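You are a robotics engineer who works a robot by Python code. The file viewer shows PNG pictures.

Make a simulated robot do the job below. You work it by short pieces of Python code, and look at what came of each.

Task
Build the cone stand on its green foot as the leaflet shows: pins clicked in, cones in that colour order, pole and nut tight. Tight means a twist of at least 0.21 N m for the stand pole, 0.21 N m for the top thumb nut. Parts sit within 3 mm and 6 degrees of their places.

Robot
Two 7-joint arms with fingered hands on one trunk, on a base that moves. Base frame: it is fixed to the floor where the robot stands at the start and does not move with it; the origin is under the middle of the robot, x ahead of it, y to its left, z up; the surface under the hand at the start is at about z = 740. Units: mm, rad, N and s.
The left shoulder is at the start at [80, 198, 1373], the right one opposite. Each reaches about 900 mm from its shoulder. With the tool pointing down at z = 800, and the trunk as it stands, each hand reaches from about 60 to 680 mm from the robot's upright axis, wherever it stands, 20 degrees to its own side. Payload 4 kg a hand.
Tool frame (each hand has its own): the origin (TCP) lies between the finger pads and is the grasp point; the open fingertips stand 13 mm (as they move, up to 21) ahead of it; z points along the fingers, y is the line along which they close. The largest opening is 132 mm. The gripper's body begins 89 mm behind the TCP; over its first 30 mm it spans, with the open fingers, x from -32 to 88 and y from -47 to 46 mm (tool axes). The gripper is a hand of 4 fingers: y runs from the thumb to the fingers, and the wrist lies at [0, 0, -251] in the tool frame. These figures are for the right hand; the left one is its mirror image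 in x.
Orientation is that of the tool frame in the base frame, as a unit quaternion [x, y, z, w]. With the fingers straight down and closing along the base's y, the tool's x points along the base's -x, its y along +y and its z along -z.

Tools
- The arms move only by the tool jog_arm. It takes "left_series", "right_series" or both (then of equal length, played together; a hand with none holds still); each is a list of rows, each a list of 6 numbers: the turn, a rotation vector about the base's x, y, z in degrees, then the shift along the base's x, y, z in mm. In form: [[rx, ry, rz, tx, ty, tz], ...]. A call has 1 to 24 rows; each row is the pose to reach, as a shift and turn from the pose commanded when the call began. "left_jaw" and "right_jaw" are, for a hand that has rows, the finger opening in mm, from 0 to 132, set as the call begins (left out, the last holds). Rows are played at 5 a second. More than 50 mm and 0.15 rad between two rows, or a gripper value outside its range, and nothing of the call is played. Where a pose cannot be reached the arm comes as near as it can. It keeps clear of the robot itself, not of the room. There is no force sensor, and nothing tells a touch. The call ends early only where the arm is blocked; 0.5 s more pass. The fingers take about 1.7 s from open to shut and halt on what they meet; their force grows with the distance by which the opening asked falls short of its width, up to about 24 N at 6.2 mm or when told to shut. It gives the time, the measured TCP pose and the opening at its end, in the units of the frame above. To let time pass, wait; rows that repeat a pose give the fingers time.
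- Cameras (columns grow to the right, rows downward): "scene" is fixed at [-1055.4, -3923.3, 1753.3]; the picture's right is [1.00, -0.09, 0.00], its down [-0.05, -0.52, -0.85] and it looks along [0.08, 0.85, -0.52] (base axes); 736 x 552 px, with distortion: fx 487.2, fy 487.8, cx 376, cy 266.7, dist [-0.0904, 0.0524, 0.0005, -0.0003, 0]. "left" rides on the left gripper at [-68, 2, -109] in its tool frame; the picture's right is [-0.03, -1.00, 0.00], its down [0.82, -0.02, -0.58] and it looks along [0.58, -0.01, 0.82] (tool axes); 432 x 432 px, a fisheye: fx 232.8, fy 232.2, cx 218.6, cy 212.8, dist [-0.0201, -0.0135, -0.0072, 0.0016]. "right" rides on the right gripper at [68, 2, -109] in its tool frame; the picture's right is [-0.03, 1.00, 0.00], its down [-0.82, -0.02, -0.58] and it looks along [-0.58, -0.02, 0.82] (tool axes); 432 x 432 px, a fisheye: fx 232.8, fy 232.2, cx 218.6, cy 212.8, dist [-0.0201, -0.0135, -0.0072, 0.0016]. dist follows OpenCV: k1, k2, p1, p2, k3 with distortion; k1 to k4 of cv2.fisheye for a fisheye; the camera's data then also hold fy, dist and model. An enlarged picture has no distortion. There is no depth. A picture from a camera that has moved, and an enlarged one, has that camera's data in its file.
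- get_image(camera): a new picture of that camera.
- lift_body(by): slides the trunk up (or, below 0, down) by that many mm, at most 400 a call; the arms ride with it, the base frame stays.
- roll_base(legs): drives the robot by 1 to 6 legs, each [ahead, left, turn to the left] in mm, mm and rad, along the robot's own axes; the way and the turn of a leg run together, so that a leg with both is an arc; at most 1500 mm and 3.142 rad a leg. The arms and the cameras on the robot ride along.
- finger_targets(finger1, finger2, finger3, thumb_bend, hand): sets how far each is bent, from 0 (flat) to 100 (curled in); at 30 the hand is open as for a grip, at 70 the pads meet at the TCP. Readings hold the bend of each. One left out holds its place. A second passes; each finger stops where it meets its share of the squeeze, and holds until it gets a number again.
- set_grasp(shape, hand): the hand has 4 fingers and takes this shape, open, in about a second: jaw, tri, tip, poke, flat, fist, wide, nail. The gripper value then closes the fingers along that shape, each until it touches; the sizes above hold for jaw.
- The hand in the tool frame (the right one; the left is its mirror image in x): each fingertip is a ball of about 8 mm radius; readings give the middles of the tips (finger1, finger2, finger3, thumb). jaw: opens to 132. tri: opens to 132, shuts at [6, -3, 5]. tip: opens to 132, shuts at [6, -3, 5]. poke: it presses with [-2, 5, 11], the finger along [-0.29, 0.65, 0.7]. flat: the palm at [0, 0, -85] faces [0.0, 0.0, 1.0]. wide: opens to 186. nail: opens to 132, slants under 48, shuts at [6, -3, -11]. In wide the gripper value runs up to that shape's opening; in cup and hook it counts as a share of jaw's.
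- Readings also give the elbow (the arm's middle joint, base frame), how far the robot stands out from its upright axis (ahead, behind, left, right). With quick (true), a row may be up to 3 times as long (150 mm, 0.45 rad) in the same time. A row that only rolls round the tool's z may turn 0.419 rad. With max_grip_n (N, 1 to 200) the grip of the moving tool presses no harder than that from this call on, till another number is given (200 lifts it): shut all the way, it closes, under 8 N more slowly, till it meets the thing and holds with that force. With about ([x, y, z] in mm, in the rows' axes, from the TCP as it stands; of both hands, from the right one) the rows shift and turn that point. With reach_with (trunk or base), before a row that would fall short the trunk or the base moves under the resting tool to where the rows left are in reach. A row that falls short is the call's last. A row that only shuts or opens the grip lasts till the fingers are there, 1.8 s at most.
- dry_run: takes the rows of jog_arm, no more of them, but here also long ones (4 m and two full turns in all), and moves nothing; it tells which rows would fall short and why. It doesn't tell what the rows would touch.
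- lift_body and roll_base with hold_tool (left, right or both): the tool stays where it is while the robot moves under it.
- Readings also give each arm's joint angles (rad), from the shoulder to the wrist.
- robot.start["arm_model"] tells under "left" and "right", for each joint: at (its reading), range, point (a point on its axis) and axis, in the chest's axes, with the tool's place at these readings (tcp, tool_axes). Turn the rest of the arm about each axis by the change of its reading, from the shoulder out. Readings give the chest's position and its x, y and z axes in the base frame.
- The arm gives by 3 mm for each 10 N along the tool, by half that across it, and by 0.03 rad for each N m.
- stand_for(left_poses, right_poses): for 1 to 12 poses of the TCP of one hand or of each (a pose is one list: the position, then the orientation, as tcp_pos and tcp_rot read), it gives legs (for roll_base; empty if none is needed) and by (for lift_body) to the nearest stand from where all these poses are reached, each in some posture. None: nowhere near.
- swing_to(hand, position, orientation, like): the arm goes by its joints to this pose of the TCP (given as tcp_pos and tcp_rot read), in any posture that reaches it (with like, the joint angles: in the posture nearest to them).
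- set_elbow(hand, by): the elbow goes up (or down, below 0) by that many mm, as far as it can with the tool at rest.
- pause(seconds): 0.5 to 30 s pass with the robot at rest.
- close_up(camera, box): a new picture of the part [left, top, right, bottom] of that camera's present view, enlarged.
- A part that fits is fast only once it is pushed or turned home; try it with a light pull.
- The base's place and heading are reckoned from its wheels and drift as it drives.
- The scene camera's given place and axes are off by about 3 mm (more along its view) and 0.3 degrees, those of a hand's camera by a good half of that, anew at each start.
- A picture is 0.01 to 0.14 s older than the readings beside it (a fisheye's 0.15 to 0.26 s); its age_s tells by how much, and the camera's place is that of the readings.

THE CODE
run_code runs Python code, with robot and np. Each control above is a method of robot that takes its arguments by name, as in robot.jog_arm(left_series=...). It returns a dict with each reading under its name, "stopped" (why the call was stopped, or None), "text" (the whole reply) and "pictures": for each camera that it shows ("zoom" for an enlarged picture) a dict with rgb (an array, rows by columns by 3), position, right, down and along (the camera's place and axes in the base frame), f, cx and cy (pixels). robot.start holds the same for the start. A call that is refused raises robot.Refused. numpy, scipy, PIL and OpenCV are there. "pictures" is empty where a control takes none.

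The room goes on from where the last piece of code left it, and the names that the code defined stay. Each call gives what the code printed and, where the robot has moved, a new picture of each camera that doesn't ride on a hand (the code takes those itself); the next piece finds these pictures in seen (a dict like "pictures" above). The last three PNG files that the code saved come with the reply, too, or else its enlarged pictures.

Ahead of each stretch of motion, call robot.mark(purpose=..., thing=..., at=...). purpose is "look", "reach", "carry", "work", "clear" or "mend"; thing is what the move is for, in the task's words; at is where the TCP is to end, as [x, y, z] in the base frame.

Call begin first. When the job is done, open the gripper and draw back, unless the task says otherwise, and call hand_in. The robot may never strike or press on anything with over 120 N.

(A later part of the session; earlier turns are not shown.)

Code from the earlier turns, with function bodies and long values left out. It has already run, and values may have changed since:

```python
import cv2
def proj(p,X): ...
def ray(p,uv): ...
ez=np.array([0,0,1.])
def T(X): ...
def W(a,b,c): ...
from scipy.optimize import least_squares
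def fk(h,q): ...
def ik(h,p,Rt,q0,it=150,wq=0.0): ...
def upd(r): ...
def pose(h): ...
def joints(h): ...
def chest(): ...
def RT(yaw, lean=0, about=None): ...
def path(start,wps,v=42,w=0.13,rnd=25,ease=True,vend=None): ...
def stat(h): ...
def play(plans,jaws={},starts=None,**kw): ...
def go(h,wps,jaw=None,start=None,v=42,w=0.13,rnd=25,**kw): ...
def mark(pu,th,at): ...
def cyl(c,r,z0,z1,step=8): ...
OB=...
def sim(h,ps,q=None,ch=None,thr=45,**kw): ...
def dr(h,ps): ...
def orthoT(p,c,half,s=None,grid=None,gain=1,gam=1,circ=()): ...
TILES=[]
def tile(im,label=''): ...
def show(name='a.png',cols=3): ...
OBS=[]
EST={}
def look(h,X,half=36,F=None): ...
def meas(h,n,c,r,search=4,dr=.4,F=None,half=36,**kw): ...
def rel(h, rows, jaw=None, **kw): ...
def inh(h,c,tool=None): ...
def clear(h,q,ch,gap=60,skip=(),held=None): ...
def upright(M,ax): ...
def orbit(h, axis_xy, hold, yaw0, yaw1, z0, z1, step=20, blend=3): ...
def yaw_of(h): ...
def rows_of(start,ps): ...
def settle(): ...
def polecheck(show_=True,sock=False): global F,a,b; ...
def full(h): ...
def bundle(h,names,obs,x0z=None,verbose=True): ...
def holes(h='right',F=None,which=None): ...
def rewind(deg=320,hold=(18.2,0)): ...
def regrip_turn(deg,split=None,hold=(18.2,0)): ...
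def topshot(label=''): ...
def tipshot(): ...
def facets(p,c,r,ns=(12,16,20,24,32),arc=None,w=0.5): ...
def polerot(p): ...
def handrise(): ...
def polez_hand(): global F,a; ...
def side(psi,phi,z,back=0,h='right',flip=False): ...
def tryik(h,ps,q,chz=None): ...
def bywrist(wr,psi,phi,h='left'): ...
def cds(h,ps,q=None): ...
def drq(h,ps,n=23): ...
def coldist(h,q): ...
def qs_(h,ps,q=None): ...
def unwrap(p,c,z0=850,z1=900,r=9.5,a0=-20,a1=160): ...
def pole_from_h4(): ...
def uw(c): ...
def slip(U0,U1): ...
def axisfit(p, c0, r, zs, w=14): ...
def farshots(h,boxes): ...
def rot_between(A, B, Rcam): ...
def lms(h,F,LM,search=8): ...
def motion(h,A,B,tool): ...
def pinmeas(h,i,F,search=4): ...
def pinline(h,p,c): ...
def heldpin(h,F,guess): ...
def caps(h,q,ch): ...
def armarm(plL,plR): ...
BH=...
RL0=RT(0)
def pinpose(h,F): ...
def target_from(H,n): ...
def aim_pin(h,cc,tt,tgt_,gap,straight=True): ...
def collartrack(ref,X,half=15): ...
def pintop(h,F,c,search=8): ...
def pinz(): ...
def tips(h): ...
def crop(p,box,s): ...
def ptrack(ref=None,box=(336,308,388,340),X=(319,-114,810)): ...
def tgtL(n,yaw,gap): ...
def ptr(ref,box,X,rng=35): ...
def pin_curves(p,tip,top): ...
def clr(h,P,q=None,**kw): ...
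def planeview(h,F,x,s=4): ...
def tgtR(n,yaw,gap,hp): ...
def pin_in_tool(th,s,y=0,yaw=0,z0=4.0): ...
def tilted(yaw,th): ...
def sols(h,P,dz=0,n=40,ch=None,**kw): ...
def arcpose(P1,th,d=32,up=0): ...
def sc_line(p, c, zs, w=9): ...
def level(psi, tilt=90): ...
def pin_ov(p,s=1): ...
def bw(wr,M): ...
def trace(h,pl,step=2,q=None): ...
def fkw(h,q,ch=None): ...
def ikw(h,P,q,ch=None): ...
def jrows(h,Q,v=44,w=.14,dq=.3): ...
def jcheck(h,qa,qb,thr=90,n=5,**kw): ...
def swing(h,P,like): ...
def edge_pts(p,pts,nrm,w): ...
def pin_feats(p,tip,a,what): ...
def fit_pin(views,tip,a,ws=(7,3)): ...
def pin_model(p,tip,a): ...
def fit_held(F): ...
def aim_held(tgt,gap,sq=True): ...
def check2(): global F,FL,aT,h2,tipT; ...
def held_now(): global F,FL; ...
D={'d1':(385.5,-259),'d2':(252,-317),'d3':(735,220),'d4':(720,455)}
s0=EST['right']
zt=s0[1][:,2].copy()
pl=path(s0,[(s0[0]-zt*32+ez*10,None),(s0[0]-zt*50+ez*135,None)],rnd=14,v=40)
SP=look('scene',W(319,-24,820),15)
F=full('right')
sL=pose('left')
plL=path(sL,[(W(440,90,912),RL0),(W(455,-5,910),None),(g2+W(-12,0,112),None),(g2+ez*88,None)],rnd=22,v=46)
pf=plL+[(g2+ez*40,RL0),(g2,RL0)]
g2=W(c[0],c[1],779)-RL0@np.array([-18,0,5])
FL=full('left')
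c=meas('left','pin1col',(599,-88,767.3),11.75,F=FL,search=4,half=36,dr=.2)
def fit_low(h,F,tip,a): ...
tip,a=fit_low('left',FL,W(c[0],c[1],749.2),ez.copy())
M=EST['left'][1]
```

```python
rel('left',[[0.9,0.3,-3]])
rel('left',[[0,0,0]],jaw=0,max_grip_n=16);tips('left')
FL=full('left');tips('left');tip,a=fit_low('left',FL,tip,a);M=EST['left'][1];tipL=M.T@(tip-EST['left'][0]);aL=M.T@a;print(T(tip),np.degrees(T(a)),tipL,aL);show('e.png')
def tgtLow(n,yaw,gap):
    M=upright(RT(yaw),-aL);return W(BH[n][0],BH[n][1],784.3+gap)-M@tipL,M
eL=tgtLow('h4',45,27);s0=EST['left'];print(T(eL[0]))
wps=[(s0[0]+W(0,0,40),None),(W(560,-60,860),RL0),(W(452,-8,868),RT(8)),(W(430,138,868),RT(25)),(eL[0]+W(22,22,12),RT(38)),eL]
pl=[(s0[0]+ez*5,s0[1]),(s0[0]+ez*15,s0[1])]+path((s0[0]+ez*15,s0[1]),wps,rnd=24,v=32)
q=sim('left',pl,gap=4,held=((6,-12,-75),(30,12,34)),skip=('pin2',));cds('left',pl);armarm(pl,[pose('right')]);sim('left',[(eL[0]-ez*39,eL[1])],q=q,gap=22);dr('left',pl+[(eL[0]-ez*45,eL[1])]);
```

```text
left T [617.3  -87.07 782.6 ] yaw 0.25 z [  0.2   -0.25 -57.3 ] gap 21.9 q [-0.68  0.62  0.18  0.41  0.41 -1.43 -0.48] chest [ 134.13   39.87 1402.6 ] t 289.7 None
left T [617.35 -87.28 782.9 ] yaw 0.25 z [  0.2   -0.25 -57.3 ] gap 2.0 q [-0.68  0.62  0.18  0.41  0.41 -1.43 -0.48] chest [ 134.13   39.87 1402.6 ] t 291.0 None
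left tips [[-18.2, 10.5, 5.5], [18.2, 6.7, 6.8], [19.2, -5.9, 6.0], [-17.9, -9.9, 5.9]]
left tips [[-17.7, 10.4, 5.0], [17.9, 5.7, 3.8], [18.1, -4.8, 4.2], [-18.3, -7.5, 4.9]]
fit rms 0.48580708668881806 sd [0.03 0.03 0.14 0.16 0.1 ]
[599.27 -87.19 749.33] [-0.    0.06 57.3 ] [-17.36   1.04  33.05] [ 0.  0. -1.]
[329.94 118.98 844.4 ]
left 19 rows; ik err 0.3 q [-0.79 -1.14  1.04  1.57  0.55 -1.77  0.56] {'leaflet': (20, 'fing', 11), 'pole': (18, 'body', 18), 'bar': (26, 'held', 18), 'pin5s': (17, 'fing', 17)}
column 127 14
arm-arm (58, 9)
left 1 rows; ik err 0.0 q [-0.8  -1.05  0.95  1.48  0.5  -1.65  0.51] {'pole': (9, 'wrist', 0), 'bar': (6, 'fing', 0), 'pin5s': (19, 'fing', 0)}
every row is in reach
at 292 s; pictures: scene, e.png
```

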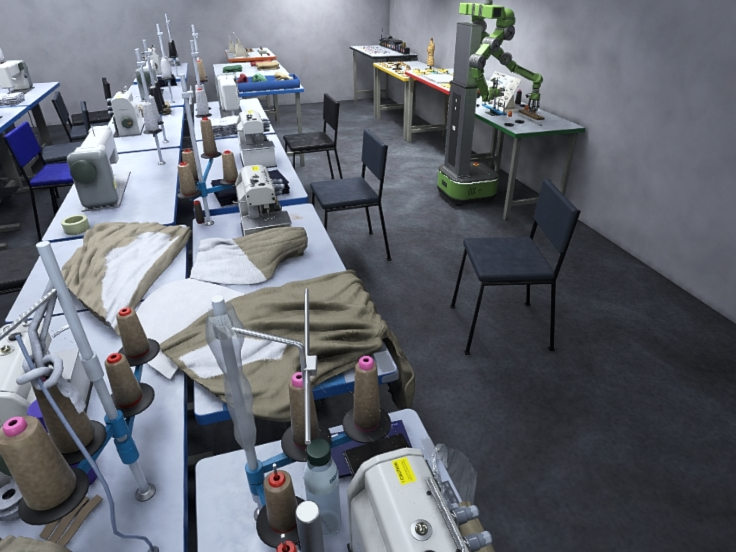

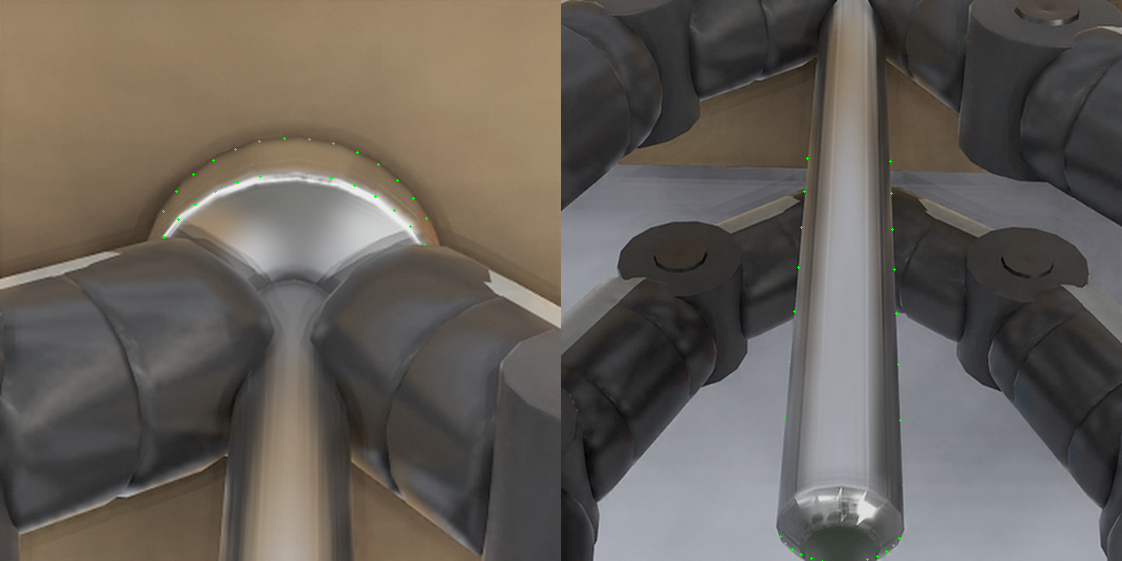

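```python
mark('carry','pin',eL[0])
play({'left':pl},starts={'left':s0});tips('left');del OB['pin2']
def low_now(Hs=('h4',)):
    global FL,tipL,aL
    FL=full('left');p0,M=EST['left'];tip,a=fit_low('left',FL,p0+M@tipL,M@aL);tipL=M.T@(tip-p0);aL=M.T@a;print('tip',T(tip),'lean',np.degrees(T(a))[:2],tipL,aL);return T(tip)
tw=low_now();TILES.pop();tile(look('left',W(318.5,106,790),40,F=FL));SP=look('scene',W(318,106,810),15);tile(crop(SP,(290,230,450,390),3));show('e.png')
```

```text
left T [328.95 116.05 844.9 ] yaw 44.64 z [  0.08   0.14 -57.3 ] gap 1.0 q [-0.82 -1.04  0.9   1.67  0.58 -1.85  0.61] chest [ 132.83   40.47 1401.5 ] t 296.7 None
left tips [[-17.7, 10.4, 5.0], [17.9, 5.7, 3.8], [18.6, -3.5, 3.5], [-17.6, -7.1, 5.7]]
camera/readings differ [-3.21  1.66  2.63]
fit rms 0.6782185360112808 sd [0.03 0.03 0.14 0.06 0.18]
tip [316.24 104.27 810.99] lean [ 0.32 -0.01] [-17.01   1.16  33.27] [ 0.01  0.   -1.  ]
at 297 s; pictures: scene, e.png
```

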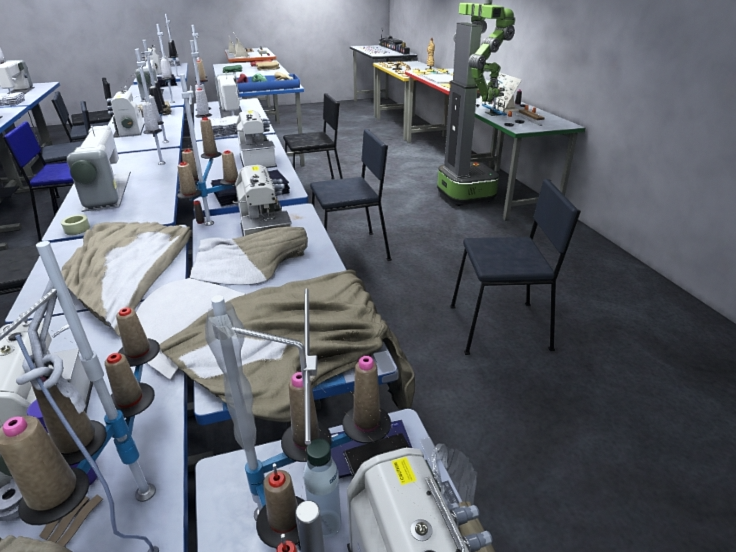

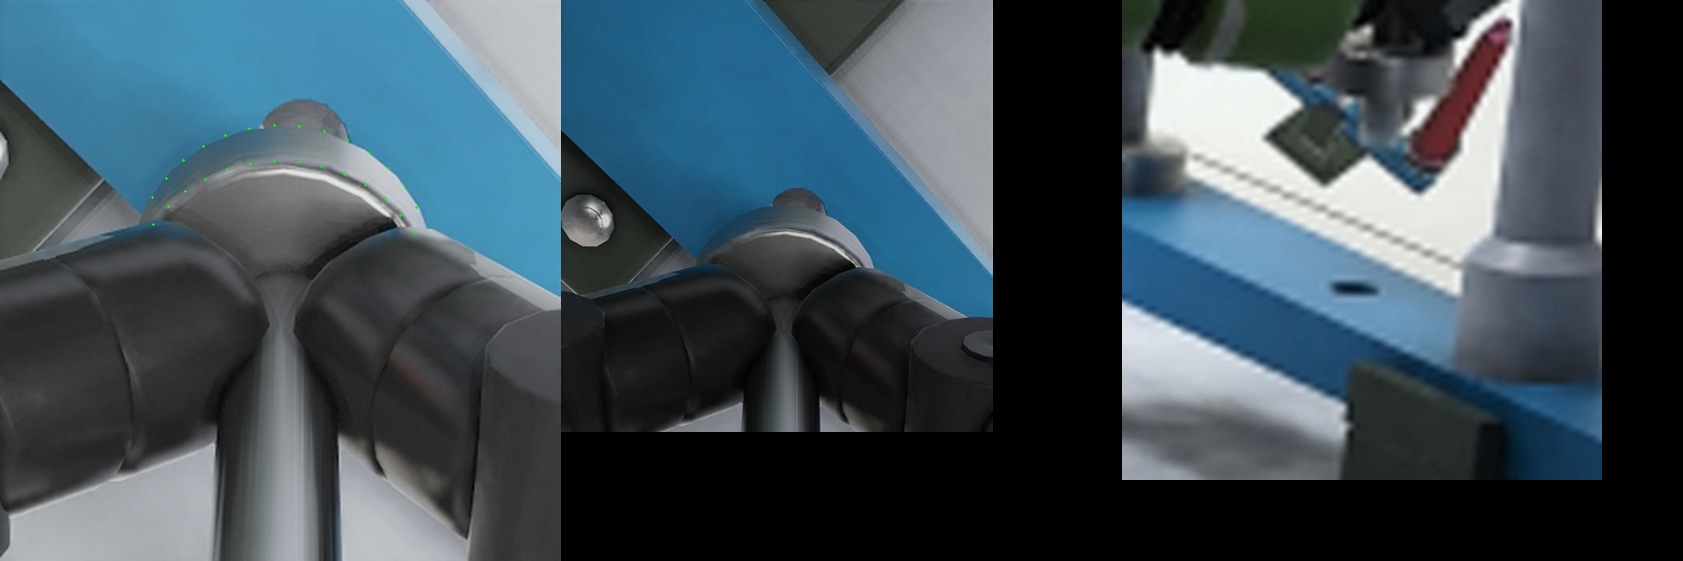

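```python
h4=meas('left','h4',BH['h4'],4.5,F=FL,search=4,dr=0,half=22,arc=(225-65,225+65))
def bolts(h,F,L): return np.array([meas(h,'bolt',c,4.8,F=F,search=5,dr=.3,half=22) for c in L])
B0=bolts('left',FL,[(355,88,748),(283,88,748)]);show('e.png')
```

```text
h4 316.31 106.62 z784.3 r4.50
bolt 352.83 88.13 z748.0 r4.89
bolt 280.61 88.03 z748.0 r4.80
at 297 s; pictures: e.png
```

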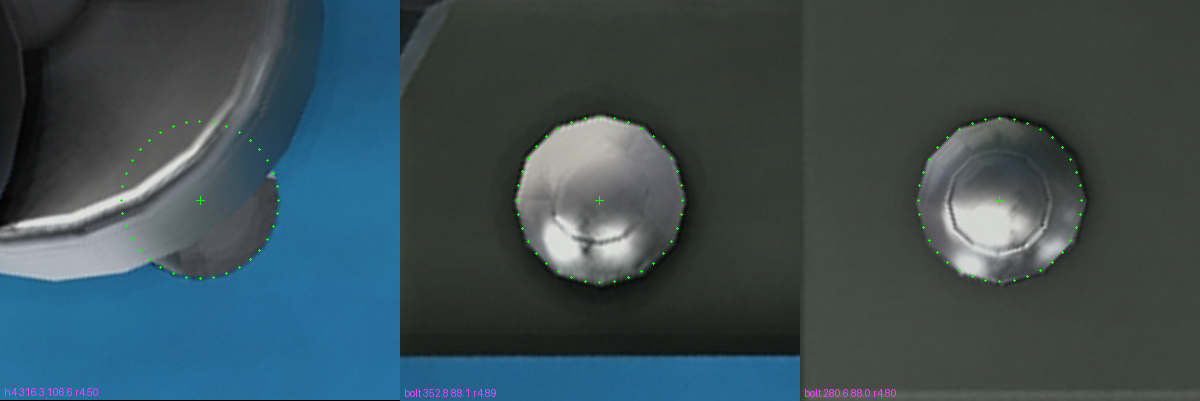

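```python
d=np.r_[h4[:2],784.3+3.3]-tw;print(d)
rel('left',[list(d*[.7,.7,.45]),list(d*[1,1,.85]),list(d)])
tw=low_now();TILES.clear();B1=bolts('left',FL,B0);TILES.clear();hh=h4+(B1-B0).mean(0);print('tip-hole',tw-hh)
SP=look('scene',W(318,106,810),15);tile(crop(SP,(330,270,420,350),6));show('e.png')
print('scene predicted px',(proj(SP,W(*tw))-proj(SP,W(*hh)))*6)
```

```text
[  0.07   2.35 -23.39]
left T [330.62 118.44 820.8 ] yaw 44.64 z [  0.22   0.06 -57.3 ] gap 1.0 q [-0.8  -1.    0.85  1.62  0.55 -1.77  0.56] chest [ 132.73   40.5  1401.5 ] t 298.2 None
fit rms 0.34204811197298546 sd [0.03 0.02 0.11 0.05 0.16]
tip [318.2  106.05 787.98] lean [0.4  0.19] [-16.99   1.22  33.32] [ 0.01  0.   -1.  ]
bolt 353.52 87.47 z748.0 r4.91
bolt 281.33 87.37 z748.0 r4.80
tip-hole [1.18 0.09 3.68]
scene predicted px [ 15.43 -40.95]
at 299 s; pictures: scene, e.png
```

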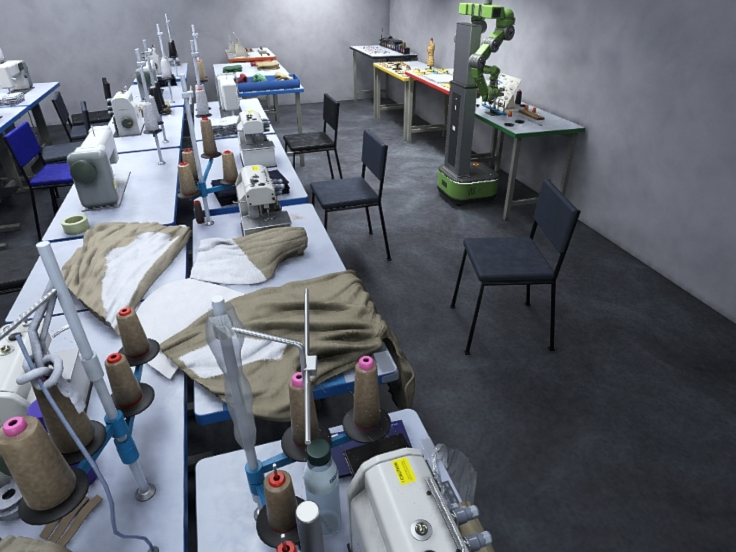

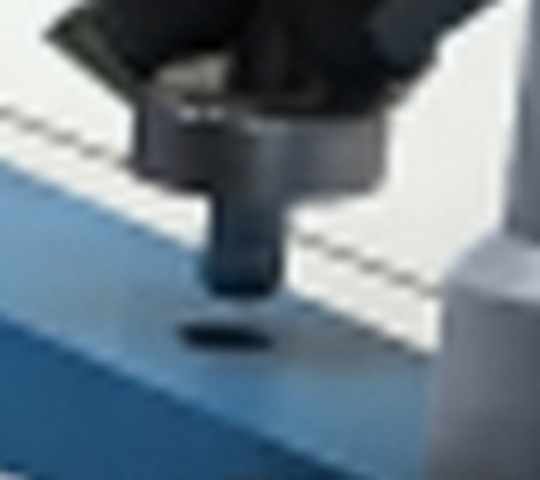

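```python
rel('left',[[-1.2,0,-1.5],[-1.3,0,-4.5],[-1.3,0,-7.5]]);tips('left')
tw=low_now();TILES.clear();SP=look('scene',W(318,106,810),15);tile(crop(SP,(330,270,420,350),6));show('e.png')
```

```text
left T [328.28 118.97 814.5 ] yaw 44.64 z [  0.22   0.06 -57.3 ] gap 1.1 q [-0.81 -0.98  0.8   1.64  0.54 -1.76  0.56] chest [ 132.76   40.18 1401.5 ] t 299.7 None
left tips [[-17.7, 10.4, 5.0], [17.9, 5.7, 3.8], [18.6, -3.5, 3.5], [-17.6, -7.1, 5.7]]
fit rms 0.9450662845809115 sd [0.04 0.02 0.19 0.07 0.27]
tip [316.94 106.59 781.  ] lean [-0.32  1.06] [-16.36   2.45  33.93] [ 0.01 -0.02 -1.  ]
at 300 s; pictures: scene, e.png
```

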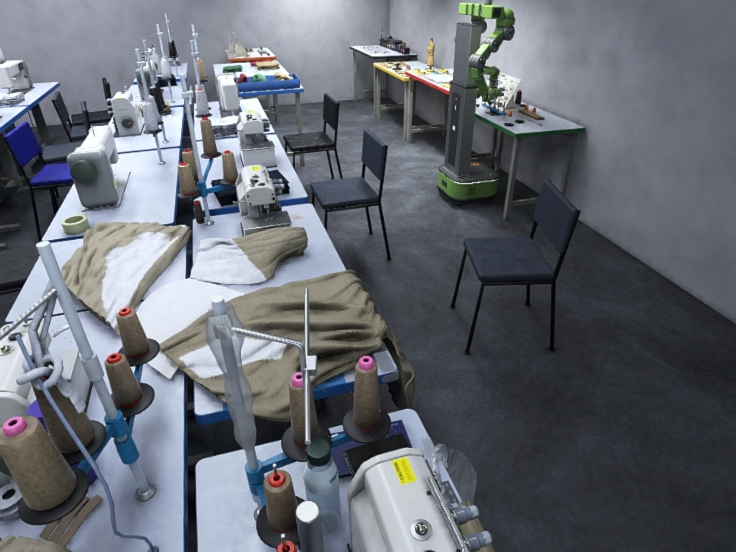

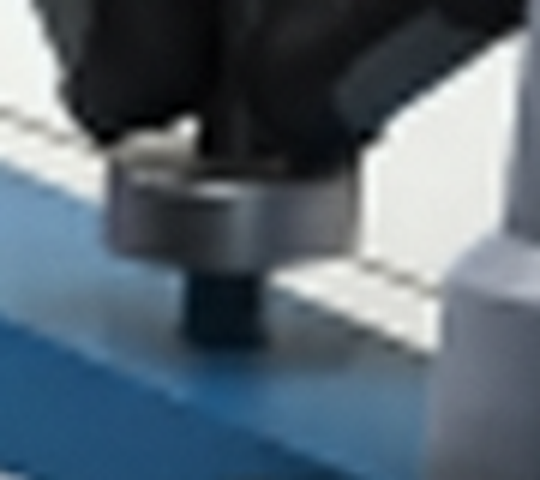

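```python
mark('work','pin',EST['left'][0]-ez*10)
rel('left',[[.5,-.5,-3],[.6,-.6,-6],[.6,-.6,-9],[.6,-.6,-12],[.6,-.6,-15],[.6,-.6,-18]],jaw=0,max_grip_n=6);tips('left')
pA=look('scene',W(318,106,810),15);tile(crop(pA,(330,270,420,350),6))
z0=T(pose('left')[0])[2]
rel('left',[[0,0,6],[0,0,11],[0,0,13.5],[0,0,16]],jaw=0,max_grip_n=4);tips('left')
p=ptr(pA,(345,316,392,334),(318,106,810),10);tile(crop(p,(330,270,420,350),6));tw=low_now();TILES.pop();TILES.pop();show('e.png')
```

```text
left T [328.85 117.41 804.  ] yaw 44.38 z [ -0.16  -0.28 -57.3 ] gap 4.2 q [-0.79 -0.94  0.78  1.61  0.54 -1.73  0.52] chest [ 131.39   40.9  1401.9 ] t 301.8 None
left tips [[-18.5, 9.8, 3.6], [17.9, 5.7, 3.8], [17.8, -4.4, 3.3], [-18.8, -7.6, 4.2]]
left T [329.28 117.51 811.7 ] yaw 44.64 z [  0.16   0.28 -57.3 ] gap 0.1 q [-0.81 -0.97  0.79  1.63  0.54 -1.75  0.56] chest [ 132.43   40.97 1401.7 ] t 302.9 None
left tips [[-18.0, 11.0, 5.7], [17.7, 7.0, 4.7], [18.3, -6.3, 5.0], [-19.0, -7.6, 5.4]]
collar moved [ 0.01 -0.07] 0.97
fit rms 0.8987343509620316 sd [0.03 0.03 0.15 0.06 0.21]
tip [318.62 104.75 778.38] lean [-1.72  0.24] [-16.01   3.28  32.72] [-0.01 -0.02 -1.  ]
at 303 s; pictures: scene, e.png
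```

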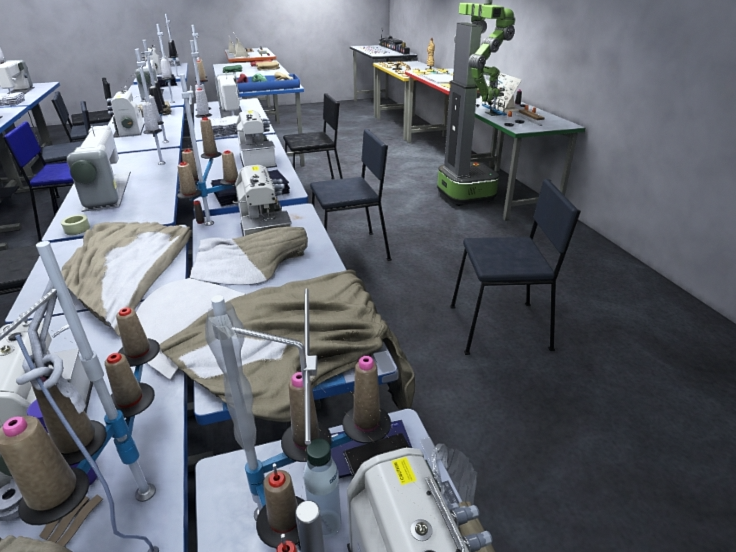

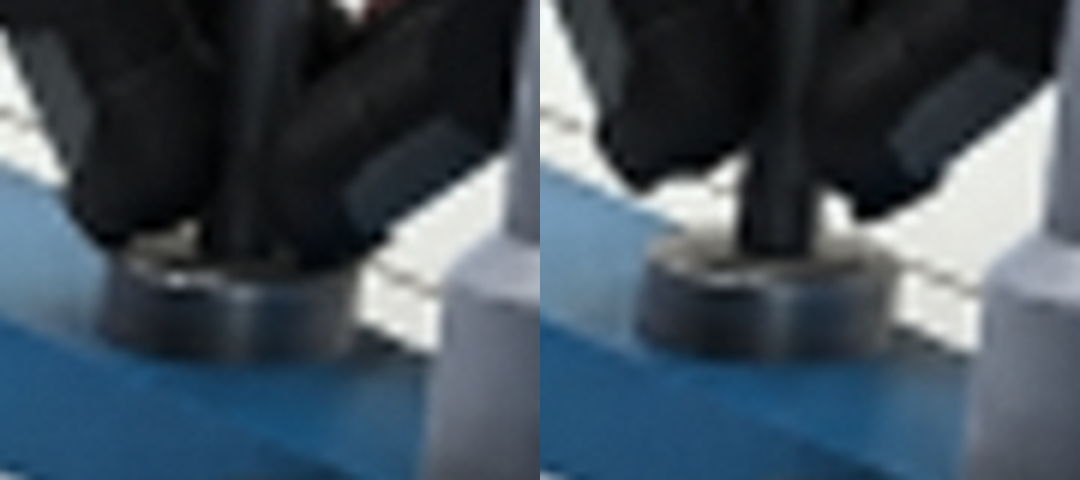

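```python
OB['pin4s']=cyl((318.5,106),4,784,880)
ch0=chest();print(T(ch0[0]),T(ch0[0]+ch0[1]@fk('left',joints('left'))[2][1]))
for n,yw in (('d3',90),('d4',-20)):
  for dz in (0,-25,-50,-75,-100):
    ch=(ch0[0]+ez*dz,ch0[1]);o=[]
    for z in (753,1050):
        P=(W(*D[n],z),RT(yw));q,e,pts=ik('left',ch[1].T@(P[0]-ch[0]),ch[1].T@P[1],np.array([0,.6,.3,.5,.5,-1.5,-.9+np.radians(yw)]));c=clear('left',q,ch,gap=85)
        o.append((q.round(2).tolist(),round(e),{k:(round(v[0]),v[1]) for k,v in c.items() if v[0]<40}))
    print(n,dz,*o)
```

```text
[ 132.55   41.05 1401.8 ] [ 210.35  238.05 1402.24]
d3 0 ([-0.04, 0.99, -0.25, 0.25, 0.31, -1.15, 0.34], 14, {'wall': (22, 'fing'), 'black': (37, 'body')}) ([-0.04, 0.32, 1.0, 0.58, 0.94, -2.44, 0.98], 0, {'wall': (13, 'fing')})
d3 -25 ([-0.04, 0.79, 0.0, 0.34, 0.38, -1.34, 0.41], 0, {'wall': (13, 'fing'), 'black': (36, 'wrist')}) ([-0.04, 0.33, 1.06, 0.54, 1.0, -2.52, 1.03], 0, {'wall': (13, 'fing')})
d3 -50 ([-0.04, 0.6, 0.22, 0.46, 0.45, -1.52, 0.48], 0, {'leaflet': (19, 'fore'), 'wall': (13, 'fing'), 'black': (36, 'wrist')}) ([-0.04, 0.36, 1.12, 0.48, 1.05, -2.59, 1.09], 0, {'wall': (13, 'fing')})
d3 -75 ([-0.04, 0.51, 0.35, 0.53, 0.5, -1.65, 0.53], 0, {'leaflet': (4, 'fore'), 'wall': (13, 'fing'), 'black': (36, 'wrist')}) ([-0.04, 0.39, 1.18, 0.42, 1.11, -2.65, 1.14], 0, {'wall': (13, 'fing')})
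d3 -100 ([-0.04, 0.44, 0.45, 0.57, 0.55, -1.76, 0.58], 0, {'leaflet': (-9, 'fore'), 'wall': (13, 'fing'), 'black': (36, 'wrist')}) ([-0.04, 0.43, 1.23, 0.35, 1.16, -2.72, 1.2], 0, {'wall': (13, 'fing')})
d4 0 ([0.4, 0.8, -0.13, 0.5, 0.37, -1.36, -1.95], 33, {'leaflet': (37, 'fore')}) ([0.4, 0.49, 0.81, 0.56, 0.9, -2.38, -1.42], 0, {'wall': (36, 'wrist')})
d4 -25 ([0.4, 1.1, -0.29, 0.18, 0.31, -1.15, -2.02], 20, {}) ([0.4, 0.51, 0.86, 0.54, 0.96, -2.46, -1.37], 0, {'wall': (36, 'wrist')})
d4 -50 ([0.4, 1.1, -0.27, 0.22, 0.34, -1.23, -1.98], 7, {}) ([0.4, 0.53, 0.92, 0.49, 1.01, -2.53, -1.31], 0, {'wall': (36, 'wrist')})
d4 -75 ([0.4, 0.81, 0.06, 0.37, 0.43, -1.49, -1.89], 0, {'leaflet': (24, 'fore'), 'wall': (36, 'wrist')}) ([0.4, 0.56, 0.97, 0.44, 1.07, -2.6, -1.26], 0, {'wall': (36, 'wrist')})
d4 -100 ([0.4, 0.68, 0.23, 0.46, 0.5, -1.65, -1.83], 0, {'leaflet': (5, 'fore'), 'wall': (36, 'wrist')}) ([0.4, 0.6, 1.01, 0.39, 1.12, -2.67, -1.2], 0, {'wall': (36, 'wrist')})
at 303 s; pictures: none, as the robot has not moved
```

```python
sL=EST['left'];ch3=(ch0[0]-ez*30,ch0[1])
wps=[(sL[0]+W(10,10,40),None),(W(385,165,915),RT(55)),(W(530,205,1048),RT(80)),(W(630,220,1048),RT(90)),(W(715,220,990),None),(W(735,220,860),None)]
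plL=path(sL,wps,rnd=25,v=46)
sim('left',plL[:2],gap=24);q=sim('left',plL[2:]+[(W(735,220,753),RT(90))],gap=85,ch=ch0);sim('left',plL[2:]+[(W(735,220,753),RT(90))],gap=85,ch=ch3);trace('left',plL,3);dr('left',plL);
```

```text
left 2 rows; ik err 0.0 q [-0.63 -1.05  0.91  1.74  0.63 -1.94  0.52] {'pole': (16, 'cam', 1), 'bar': (32, 'fing', 0), 'pin5s': (13, 'fing', 0), 'pin4s': (5, 'fing', 0)}
left 16 rows; ik err 11.9 q [-0.04  0.78 -0.13  0.49  0.37 -1.34  0.41] {'leaflet': (14, 'fing', 4), 'wall': (13, 'fing', 14), 'pole': (27, 'cam', 0), 'black': (37, 'body', 15), 'pin5s': (15, 'fing', 0)}
left 16 rows; ik err 3.6 q [-0.04  0.75 -0.04  0.49  0.41 -1.43  0.44] {'leaflet': (14, 'fing', 4), 'wall': (13, 'fing', 14), 'pole': (27, 'cam', 0), 'black': (36, 'wrist', 15), 'pin5s': (15, 'fing', 0)}
0 [333. 124. 831.] [-0.76 -1.    0.83  1.67  0.56 -1.81  0.54] 0 161 [ 114.  331. 1140.]
3 [400. 168. 928.] [-0.36 -1.06  1.1   1.74  0.79 -2.21  0.57] 0 115 [ 113.  275. 1154.]
6 [ 493.  195. 1014.] [-0.16 -0.92  1.52  1.37  1.04 -2.57  0.91] 0 93 [ 200.  240. 1182.]
9 [ 607.  216. 1047.] [-0.06 -0.41  1.55  0.83  1.06 -2.6   1.07] 0 103 [ 312.  233. 1212.]
12 [710. 220. 984.] [-0.04  0.16  0.98  0.67  0.82 -2.27  0.86] 0 178 [ 405.  231. 1199.]
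15 [733. 220. 873.] [-0.04  0.39  0.54  0.59  0.58 -1.84  0.62] 0 212 [ 430.  231. 1175.]
16 [735. 220. 860.] [-0.04  0.43  0.48  0.57  0.56 -1.79  0.59] 0 217 [ 435.  230. 1175.]
every row is in reach
at 303 s; pictures: scene
```

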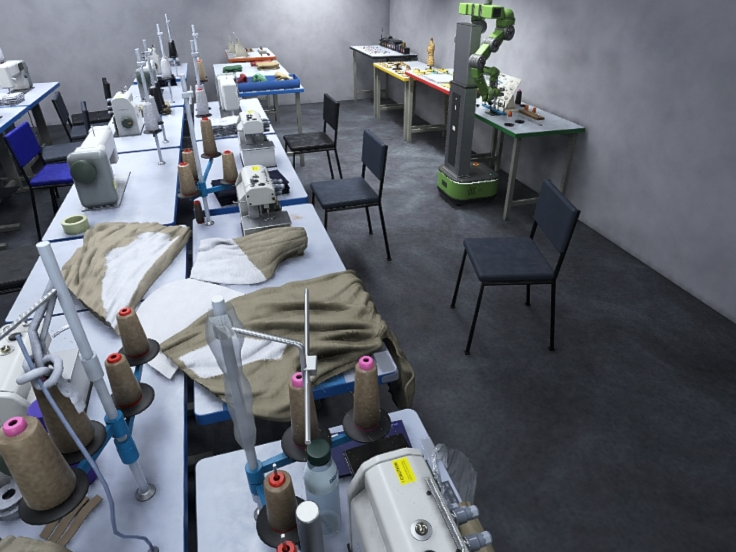

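```python
mark('clear','pin',W(340,128,850))
rel('left',[[0,0,0]],jaw=26,max_grip_n=200);tips('left')
wps=[(sL[0]+W(10,10,42),None),(W(382,165,922),RT(55)),(W(515,205,1058),RT(80)),(W(630,220,1055),RT(90)),(W(715,220,1000),None),(W(730,220,895),None)]
plL=path(sL,wps,rnd=25,v=46);sim('left',plL[1:],gap=85)
mark('reach','dish',W(735,220,753))
play({'left':plL},{'left':88},{'left':sL})
upd(robot.lift_body(by=-38));stat('left');stat('right')
FL=full('left');tile(FL);pz=look('left',W(735,220,750),60,F=FL);tile(orthoT(pz,(735,220,751),55,grid=10,gam=.5));show('e.png')
```

```text
left T [328.76 119.27 812.9 ] yaw 44.64 z [  0.19   0.17 -57.3 ] gap 25.3 q [-0.81 -0.97  0.8   1.63  0.54 -1.75  0.56] chest [ 132.42   41.39 1401.8 ] t 304.8 None
left tips [[-18.1, 21.8, 4.2], [18.6, 20.4, 5.2], [18.2, -21.0, 4.5], [-18.7, -21.0, 6.3]]
left 15 rows; ik err 0.1 q [-0.04  0.36  0.54  0.71  0.65 -1.97  0.68] {'leaflet': (26, 'fing', 5), 'wall': (19, 'fing', 14), 'pole': (16, 'cam', 0), 'pin5s': (-4, 'fing', 0), 'pin4s': (42, 'fing', 0)}
left T [730.15 221.05 894.9 ] yaw 90.06 z [ -0.23   0.11 -57.3 ] gap 86.3 q [-0.04  0.31  0.66  0.63  0.64 -1.95  0.67] chest [ 134.99   40.49 1401.4 ] t 309.1 None
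left T [729.09 220.47 858.2 ] yaw 90.06 z [ -0.23   0.11 -57.3 ] gap 86.3 q [-0.04  0.31  0.66  0.62  0.64 -1.95  0.67] chest [ 134.97   41.32 1363.  ] t 310.2 None
right T [290.16 -49.47 917.7 ] yaw -115.17 z [44.99 35.45  1.65] gap 23.2 q [-0.37 -1.08 -0.04  1.75 -0.67  1.17  1.47] chest [ 134.97   41.32 1363.  ] t 310.2 None
at 311 s; pictures: scene, e.png
```

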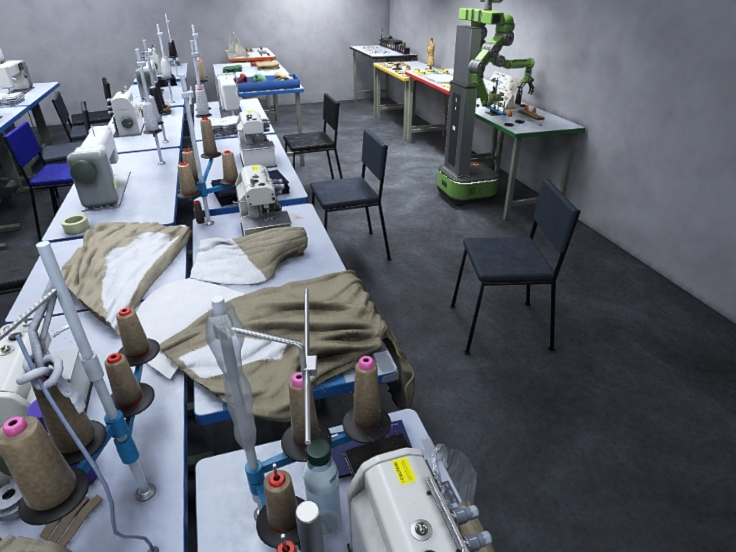

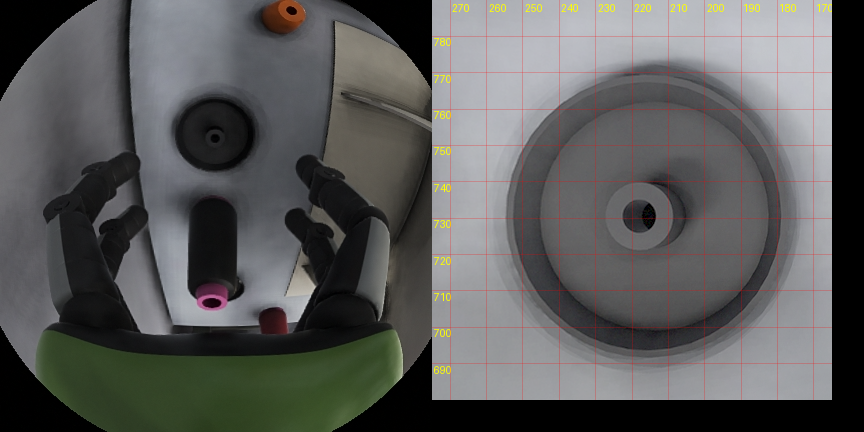

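```python
def dishmeas(h,F,c,z0=740,search=8):
    a=meas(h,'hub',(c[0],c[1],z0+19.5),4.4,F=F,search=search,dr=.2,half=24,gam=.5)
    r=meas(h,'rim',(a[0],a[1],z0+11.3),38.5,F=F,search=2,dr=.6,half=70,gam=.5);return a,r
a3,r3=dishmeas('left',FL,(730.6,215.7))
p5=look('scene',W(318,150,830),15);print('pin5',sc_line(p5,(318.9,196.7),np.arange(798,876,8.)));print('pin4',sc_line(p5,(318.5,106),np.arange(798,876,8.)));tile(p5);show('e.png',2)
```

```text
hub 730.57 215.62 z759.5 r4.42
rim 730.68 215.86 z751.3 r38.83
pin5 [ 3.15  3.86  4.85  4.7   3.24 -2.81  2.07 -2.54  2.33  0.31]
pin4 [-2.75 -3.61  1.63  2.75  3.02 -4.76  0.46  0.45  1.28  3.67]
at 311 s; pictures: e.png
```

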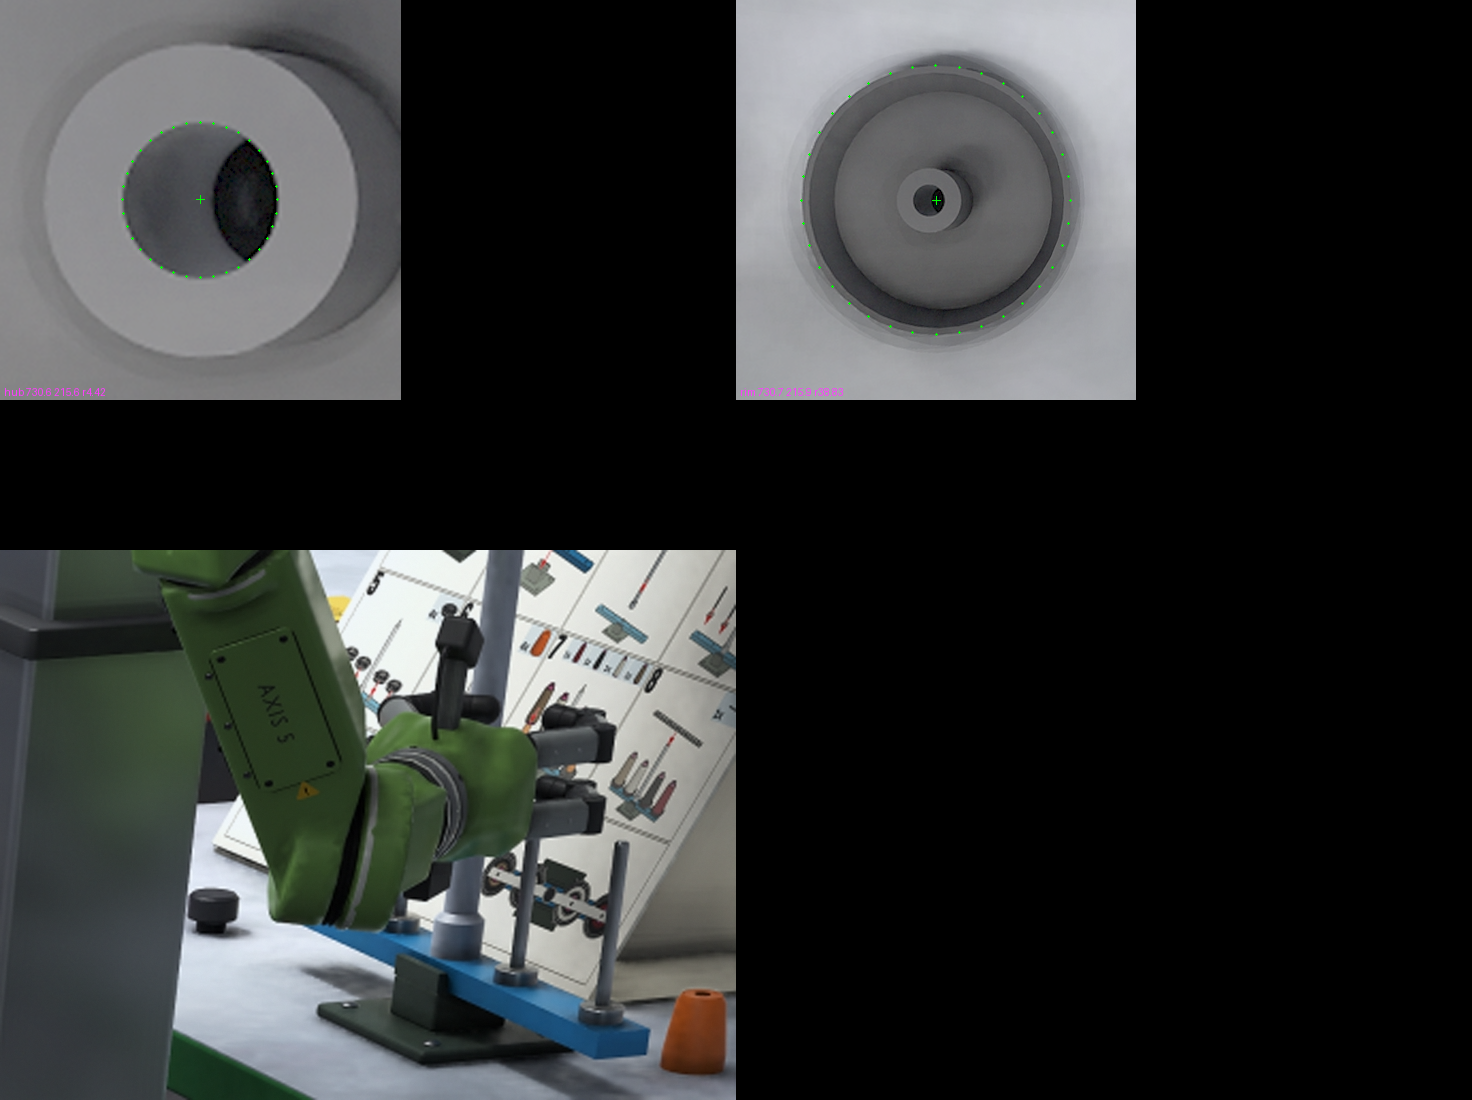

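```python
gd=(W(a3[0],a3[1],754),RT(90))
pl=path(EST['left'],[(gd[0]+ez*40,gd[1]),gd],v=30,rnd=12);sim('left',pl,gap=88);t=dr('left',pl)
if t.startswith('every'):
    play({'left':pl},starts={'left':EST['left']});tips('left')
    FL=full('left');a,r=dishmeas('left',FL,a3);print(inh('left',a),T(EST['left'][0]));tile(FL);show('e.png')
```

```text
left 5 rows; ik err 0.1 q [-0.05  0.58  0.23  0.45  0.44 -1.5   0.48] {'leaflet': (22, 'fore', 4), 'wall': (17, 'fing', 3), 'black': (40, 'wrist', 4)}
every row is in reach
left T [730.72 213.23 754.3 ] yaw 89.90 z [ -0.09  -0.07 -57.3 ] gap 86.3 q [-0.05  0.56  0.26  0.45  0.44 -1.51  0.48] chest [ 135.48   41.3  1363.  ] t 312.2 None
left tips [[-16.9, 50.7, 4.7], [19.0, 51.9, 5.3], [18.4, -52.6, 5.1], [-19.3, -51.8, 5.9]]
hub 730.97 213.80 z759.5 r4.38
rim 731.07 214.61 z751.3 r38.59
[ 0.74  1.21 -4.82] [729.76 213.05 754.68]
at 313 s; pictures: scene, e.png
```

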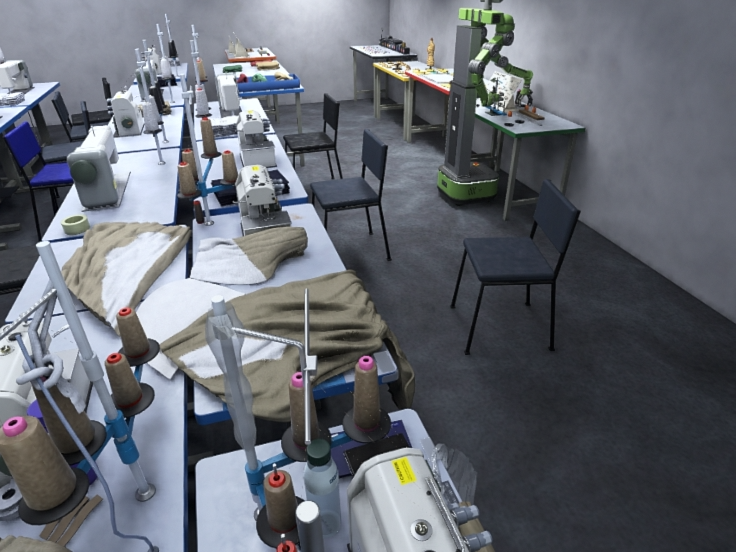

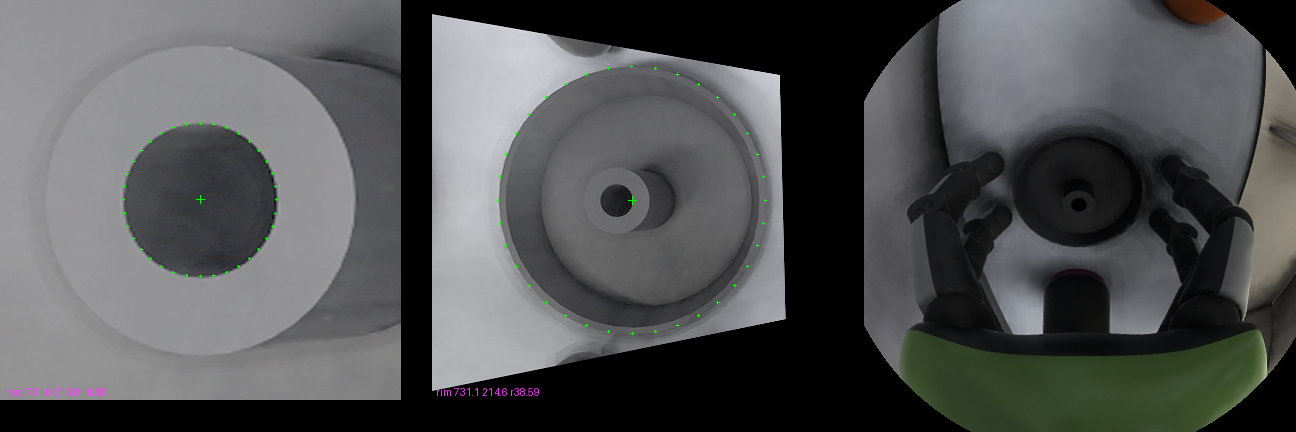

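```python
rel('left',[[1,1,-1.5]])
rel('left',[[0,0,0]],jaw=0,max_grip_n=12);tips('left')
mark('carry','dish',W(318.9,196.7,805))
rel('left',[[0,0,6],[0,0,16]]);tips('left')
def fit_rings(views,c,a,ws=(8,4,2.5),free_axis=True):
    # views: (picture, [(kind,r,s0,s1,..)]) about the axis a through c
    return fit_pin(views,c,a,ws)
DISH=[('arc',4.4,19.0,(-170,170)),('arc',8.9,19.0,(100,260))]
def dish_fit(h,F,c,a):
    va=look(h,c+a*19,22,F=F);vb=look(h,c+a*12,85,F=F)
    for v in (va,vb): v['rgb']=(255*(v['rgb']/255.)**.5).astype(np.uint8)
    return fit_pin([(va,DISH),(vb,[('arc',38.7,11.9,(-55,55)),('arc',38.7,11.9,(-40,42)),('arc',38.7,11.9,(150,210))])],c,a,ws=(14,6,3))
FL=full('left');p0,M=EST['left'];c,a=dish_fit('left',FL,p0+M@np.array([0,0,13.]),-M[:,2]);cD=M.T@(c-p0);aD=M.T@a;print(cD,aD,np.degrees(T(a)));show('e.png')
```

```text
left T [732.31 215.23 755.1 ] yaw 89.97 z [  0.16  -0.02 -57.3 ] gap 86.3 q [-0.04  0.57  0.25  0.45  0.44 -1.5   0.48] chest [ 135.48   41.3  1363.  ] t 313.3 None
left T [731.97 215.1  754.6 ] yaw 89.97 z [  0.16  -0.02 -57.3 ] gap 57.8 q [-0.05  0.57  0.25  0.45  0.44 -1.5   0.48] chest [ 135.26   41.25 1363.  ] t 315.0 None
left tips [[-17.8, 34.5, 4.5], [17.5, 34.7, 3.8], [18.3, -36.0, 4.5], [-19.4, -37.9, 5.2]]
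left T [732.07 215.08 769.9 ] yaw 89.97 z [  0.16  -0.02 -57.3 ] gap 56.9 q [-0.05  0.51  0.33  0.48  0.47 -1.57  0.51] chest [ 134.97   41.32 1363.  ] t 315.9 None
left tips [[-17.8, 34.5, 4.5], [17.9, 33.1, 3.7], [18.3, -36.0, 4.5], [-19.2, -37.0, 4.6]]
fit rms 1.8706468863545713 sd [0.12 0.16 0.21 0.53 0.32]
[ 1.08 -0.39 16.69] [ 0.09  0.02 -1.  ] [ 0.95  5.16 57.05]
at 316 s; pictures: scene, e.png
```

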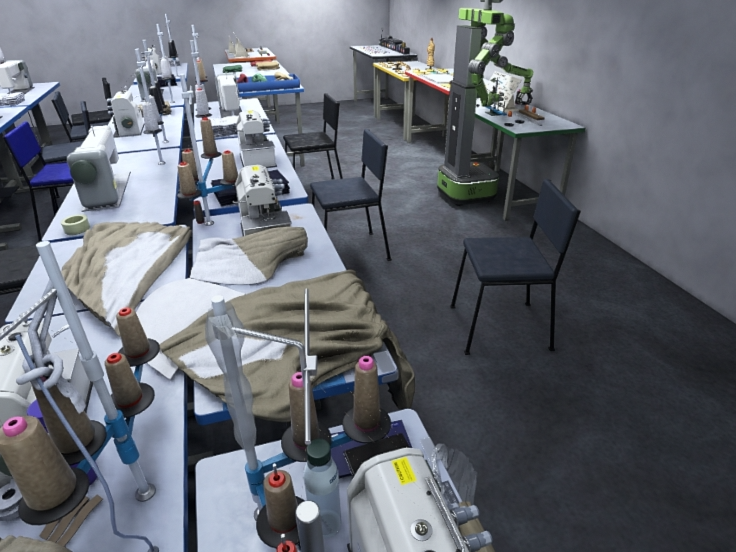

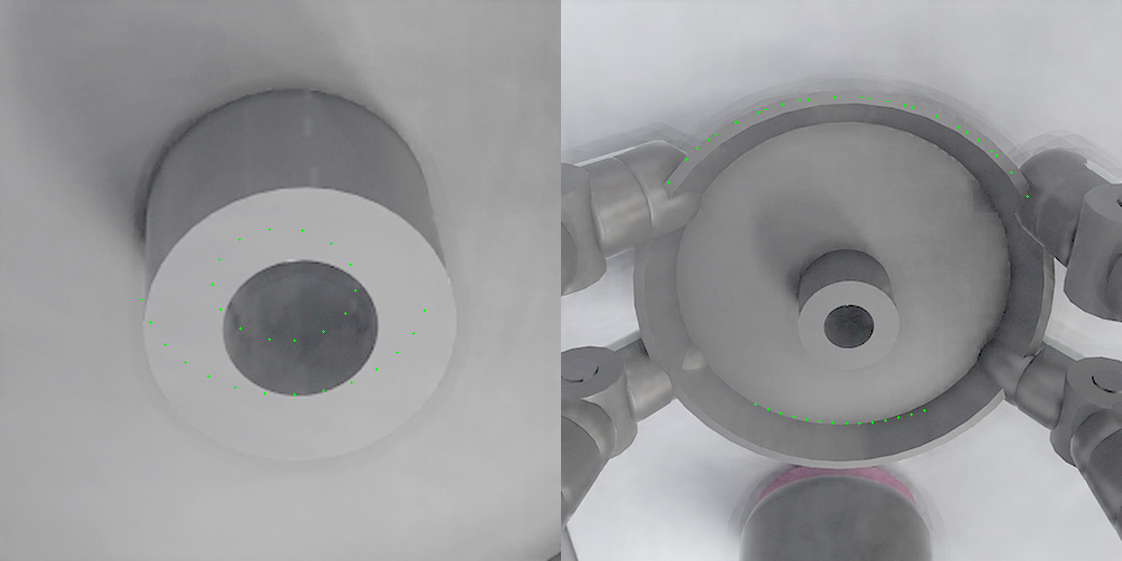

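```python
def ring_pts(p,c,a,what): return pin_feats(p,c,a,what)
def fit_body(views,c,a,span=(4,3,6),ws=(6,3,2.5)):
    # coarse search over the position (along the view's own axes), then the edge fit
    G=[]
    for p,wh in views:
        g=cv2.GaussianBlur(p['rgb'].astype(np.float32),(0,0),2.0);G.append((np.stack([cv2.Sobel(g[...,j],cv2.CV_32F,1,0) for j in range(3)]),np.stack([cv2.Sobel(g[...,j],cv2.CV_32F,0,1) for j in range(3)])))
    def score(cc):
        s=0
        for (p,wh),(gx,gy) in zip(views,G):
            U,N=pin_feats(p,cc,a,wh);i=np.clip(np.round(U).astype(int),0,[gx.shape[2]-1,gx.shape[1]-1])
            s+=np.sqrt(np.linalg.norm(gx[:,i[:,1],i[:,0]]*N[:,0]+gy[:,i[:,1],i[:,0]]*N[:,1],axis=0)).mean()
        return s
    d=c-np.array(views[0][0]['position']);d/=np.linalg.norm(d);u=np.array(views[0][0]['right']);u=u-(u@d)*d;u/=np.linalg.norm(u);v=np.cross(d,u)
    best=max(((score(c+u*i+v*j),i,j) for i in np.arange(-span[1],span[1]+.01,.3) for j in np.arange(-span[0],span[0]+.01,.3)))
    c=c+u*best[1]+v*best[2];d=c-np.array(views[0][0]['position']);d/=np.linalg.norm(d)
    k=max((score(c+d*k),k) for k in np.arange(-span[2],span[2]+.01,.5))[1]
    return fit_pin(views,c+d*k,a,ws)
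def gam(v,g): v=dict(v);v['rgb']=(255*(v['rgb']/255.)**g).astype(np.uint8);return v
def dish_fit(h,F,c,a):
    va=gam(look(h,c+a*19,26,F=F),.5);vb=gam(look(h,c+a*12,90,F=F),.5)
    return fit_body([(va,[('arc',4.4,19.0,(-170,170)),('arc',8.9,19.0,(-80,80)),('arc',8.9,19.0,(130,230))]),(vb,[('arc',38.7,11.9,(-45,45)),('arc',36.7,11.9,(-45,45)),('arc',38.7,11.9,(140,220))])],c,a)
c,a=dish_fit('left',FL,p0+M@np.array([0,0,10.]),-M[:,2]);cD=M.T@(c-p0);aD=M.T@a;print(cD,aD,np.degrees(T(a)));show('e.png')
```

```text
fit rms 0.8961654533613423 sd [0.12 0.11 0.09 0.6  0.45]
[ 0.1  -0.07  6.99] [-0.04 -0.05 -1.  ] [-2.8  -2.4  57.18]
at 316 s; pictures: e.png
```

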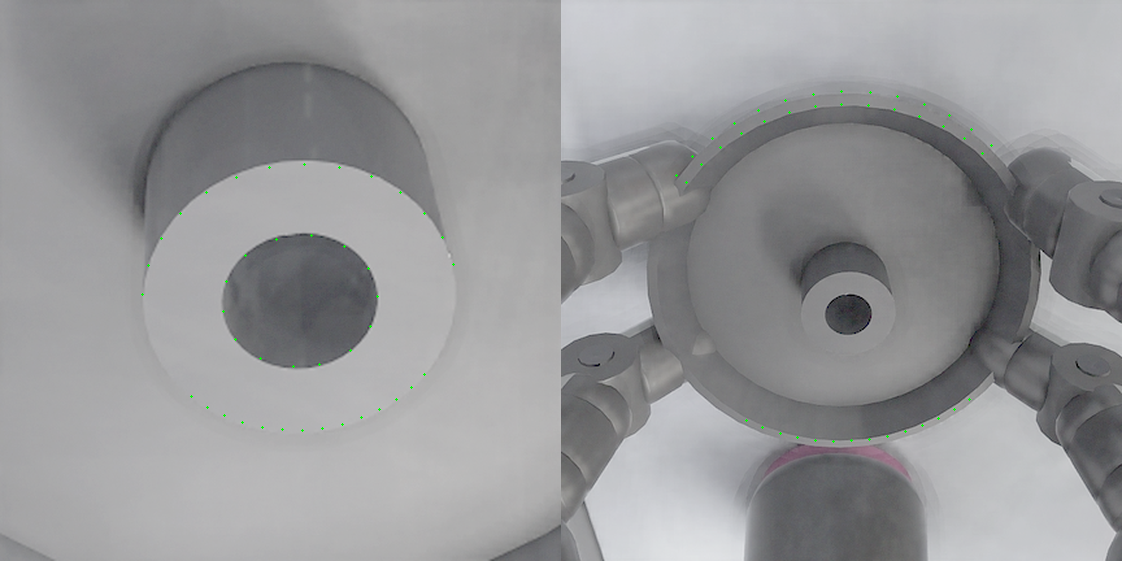

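```python
hubs=[o for o in OBS if o[0]=='hub'][-2:];rims=[o for o in OBS if o[0]=='rim'][-2:]
for hb,rm in zip(hubs,rims):
    o=T(hb[1]['position']);d=T(ray(hb[1],hb[2])[1]);c=o+d*(759.3-o[2])/d[2];pz=gam(rm[1],.5);out=[]
    for r0,z0,arcs in ((38.7,752.3,[(-180,175)]),(36.7,752.3,[(-180,175)]),(31.5,742.5,[(-180,175)]),(8.9,759.3,[(-180,175)])):
        x=np.array([r0,z0])
        for w in (4,2.5):
            wh=lambda x:[('arc',x[0],x[1]-740,(-180,-12)),('arc',x[0],x[1]-740,(0,168))];C=W(c[0],c[1],740)
            e=edge_pts(pz,*pin_feats(pz,C,ez,wh(x)),w)
            def res(x): U,N=pin_feats(pz,C,ez,wh(x));return ((U-e)*N).sum(1)
            s_=least_squares(res,x,loss='soft_l1',f_scale=.3);x=s_.x
        out.append((x.round(2).tolist(),round(np.median(np.abs(s_.fun)),2)))
    print(c,out)
```

```text
[730.57 215.68 759.3 ] [([38.82, 751.64], np.float64(0.3)), ([36.67, 752.13], np.float64(0.21)), ([32.16, 745.01], np.float64(0.18)), ([8.94, 758.99], np.float64(0.23))]
[730.97 213.93 759.3 ] [([38.26, 752.36], np.float64(0.17)), ([36.28, 752.39], np.float64(0.25)), ([31.48, 743.77], np.float64(0.73)), ([8.82, 759.25], np.float64(0.04))]
at 316 s; pictures: none, as the robot has not moved
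```

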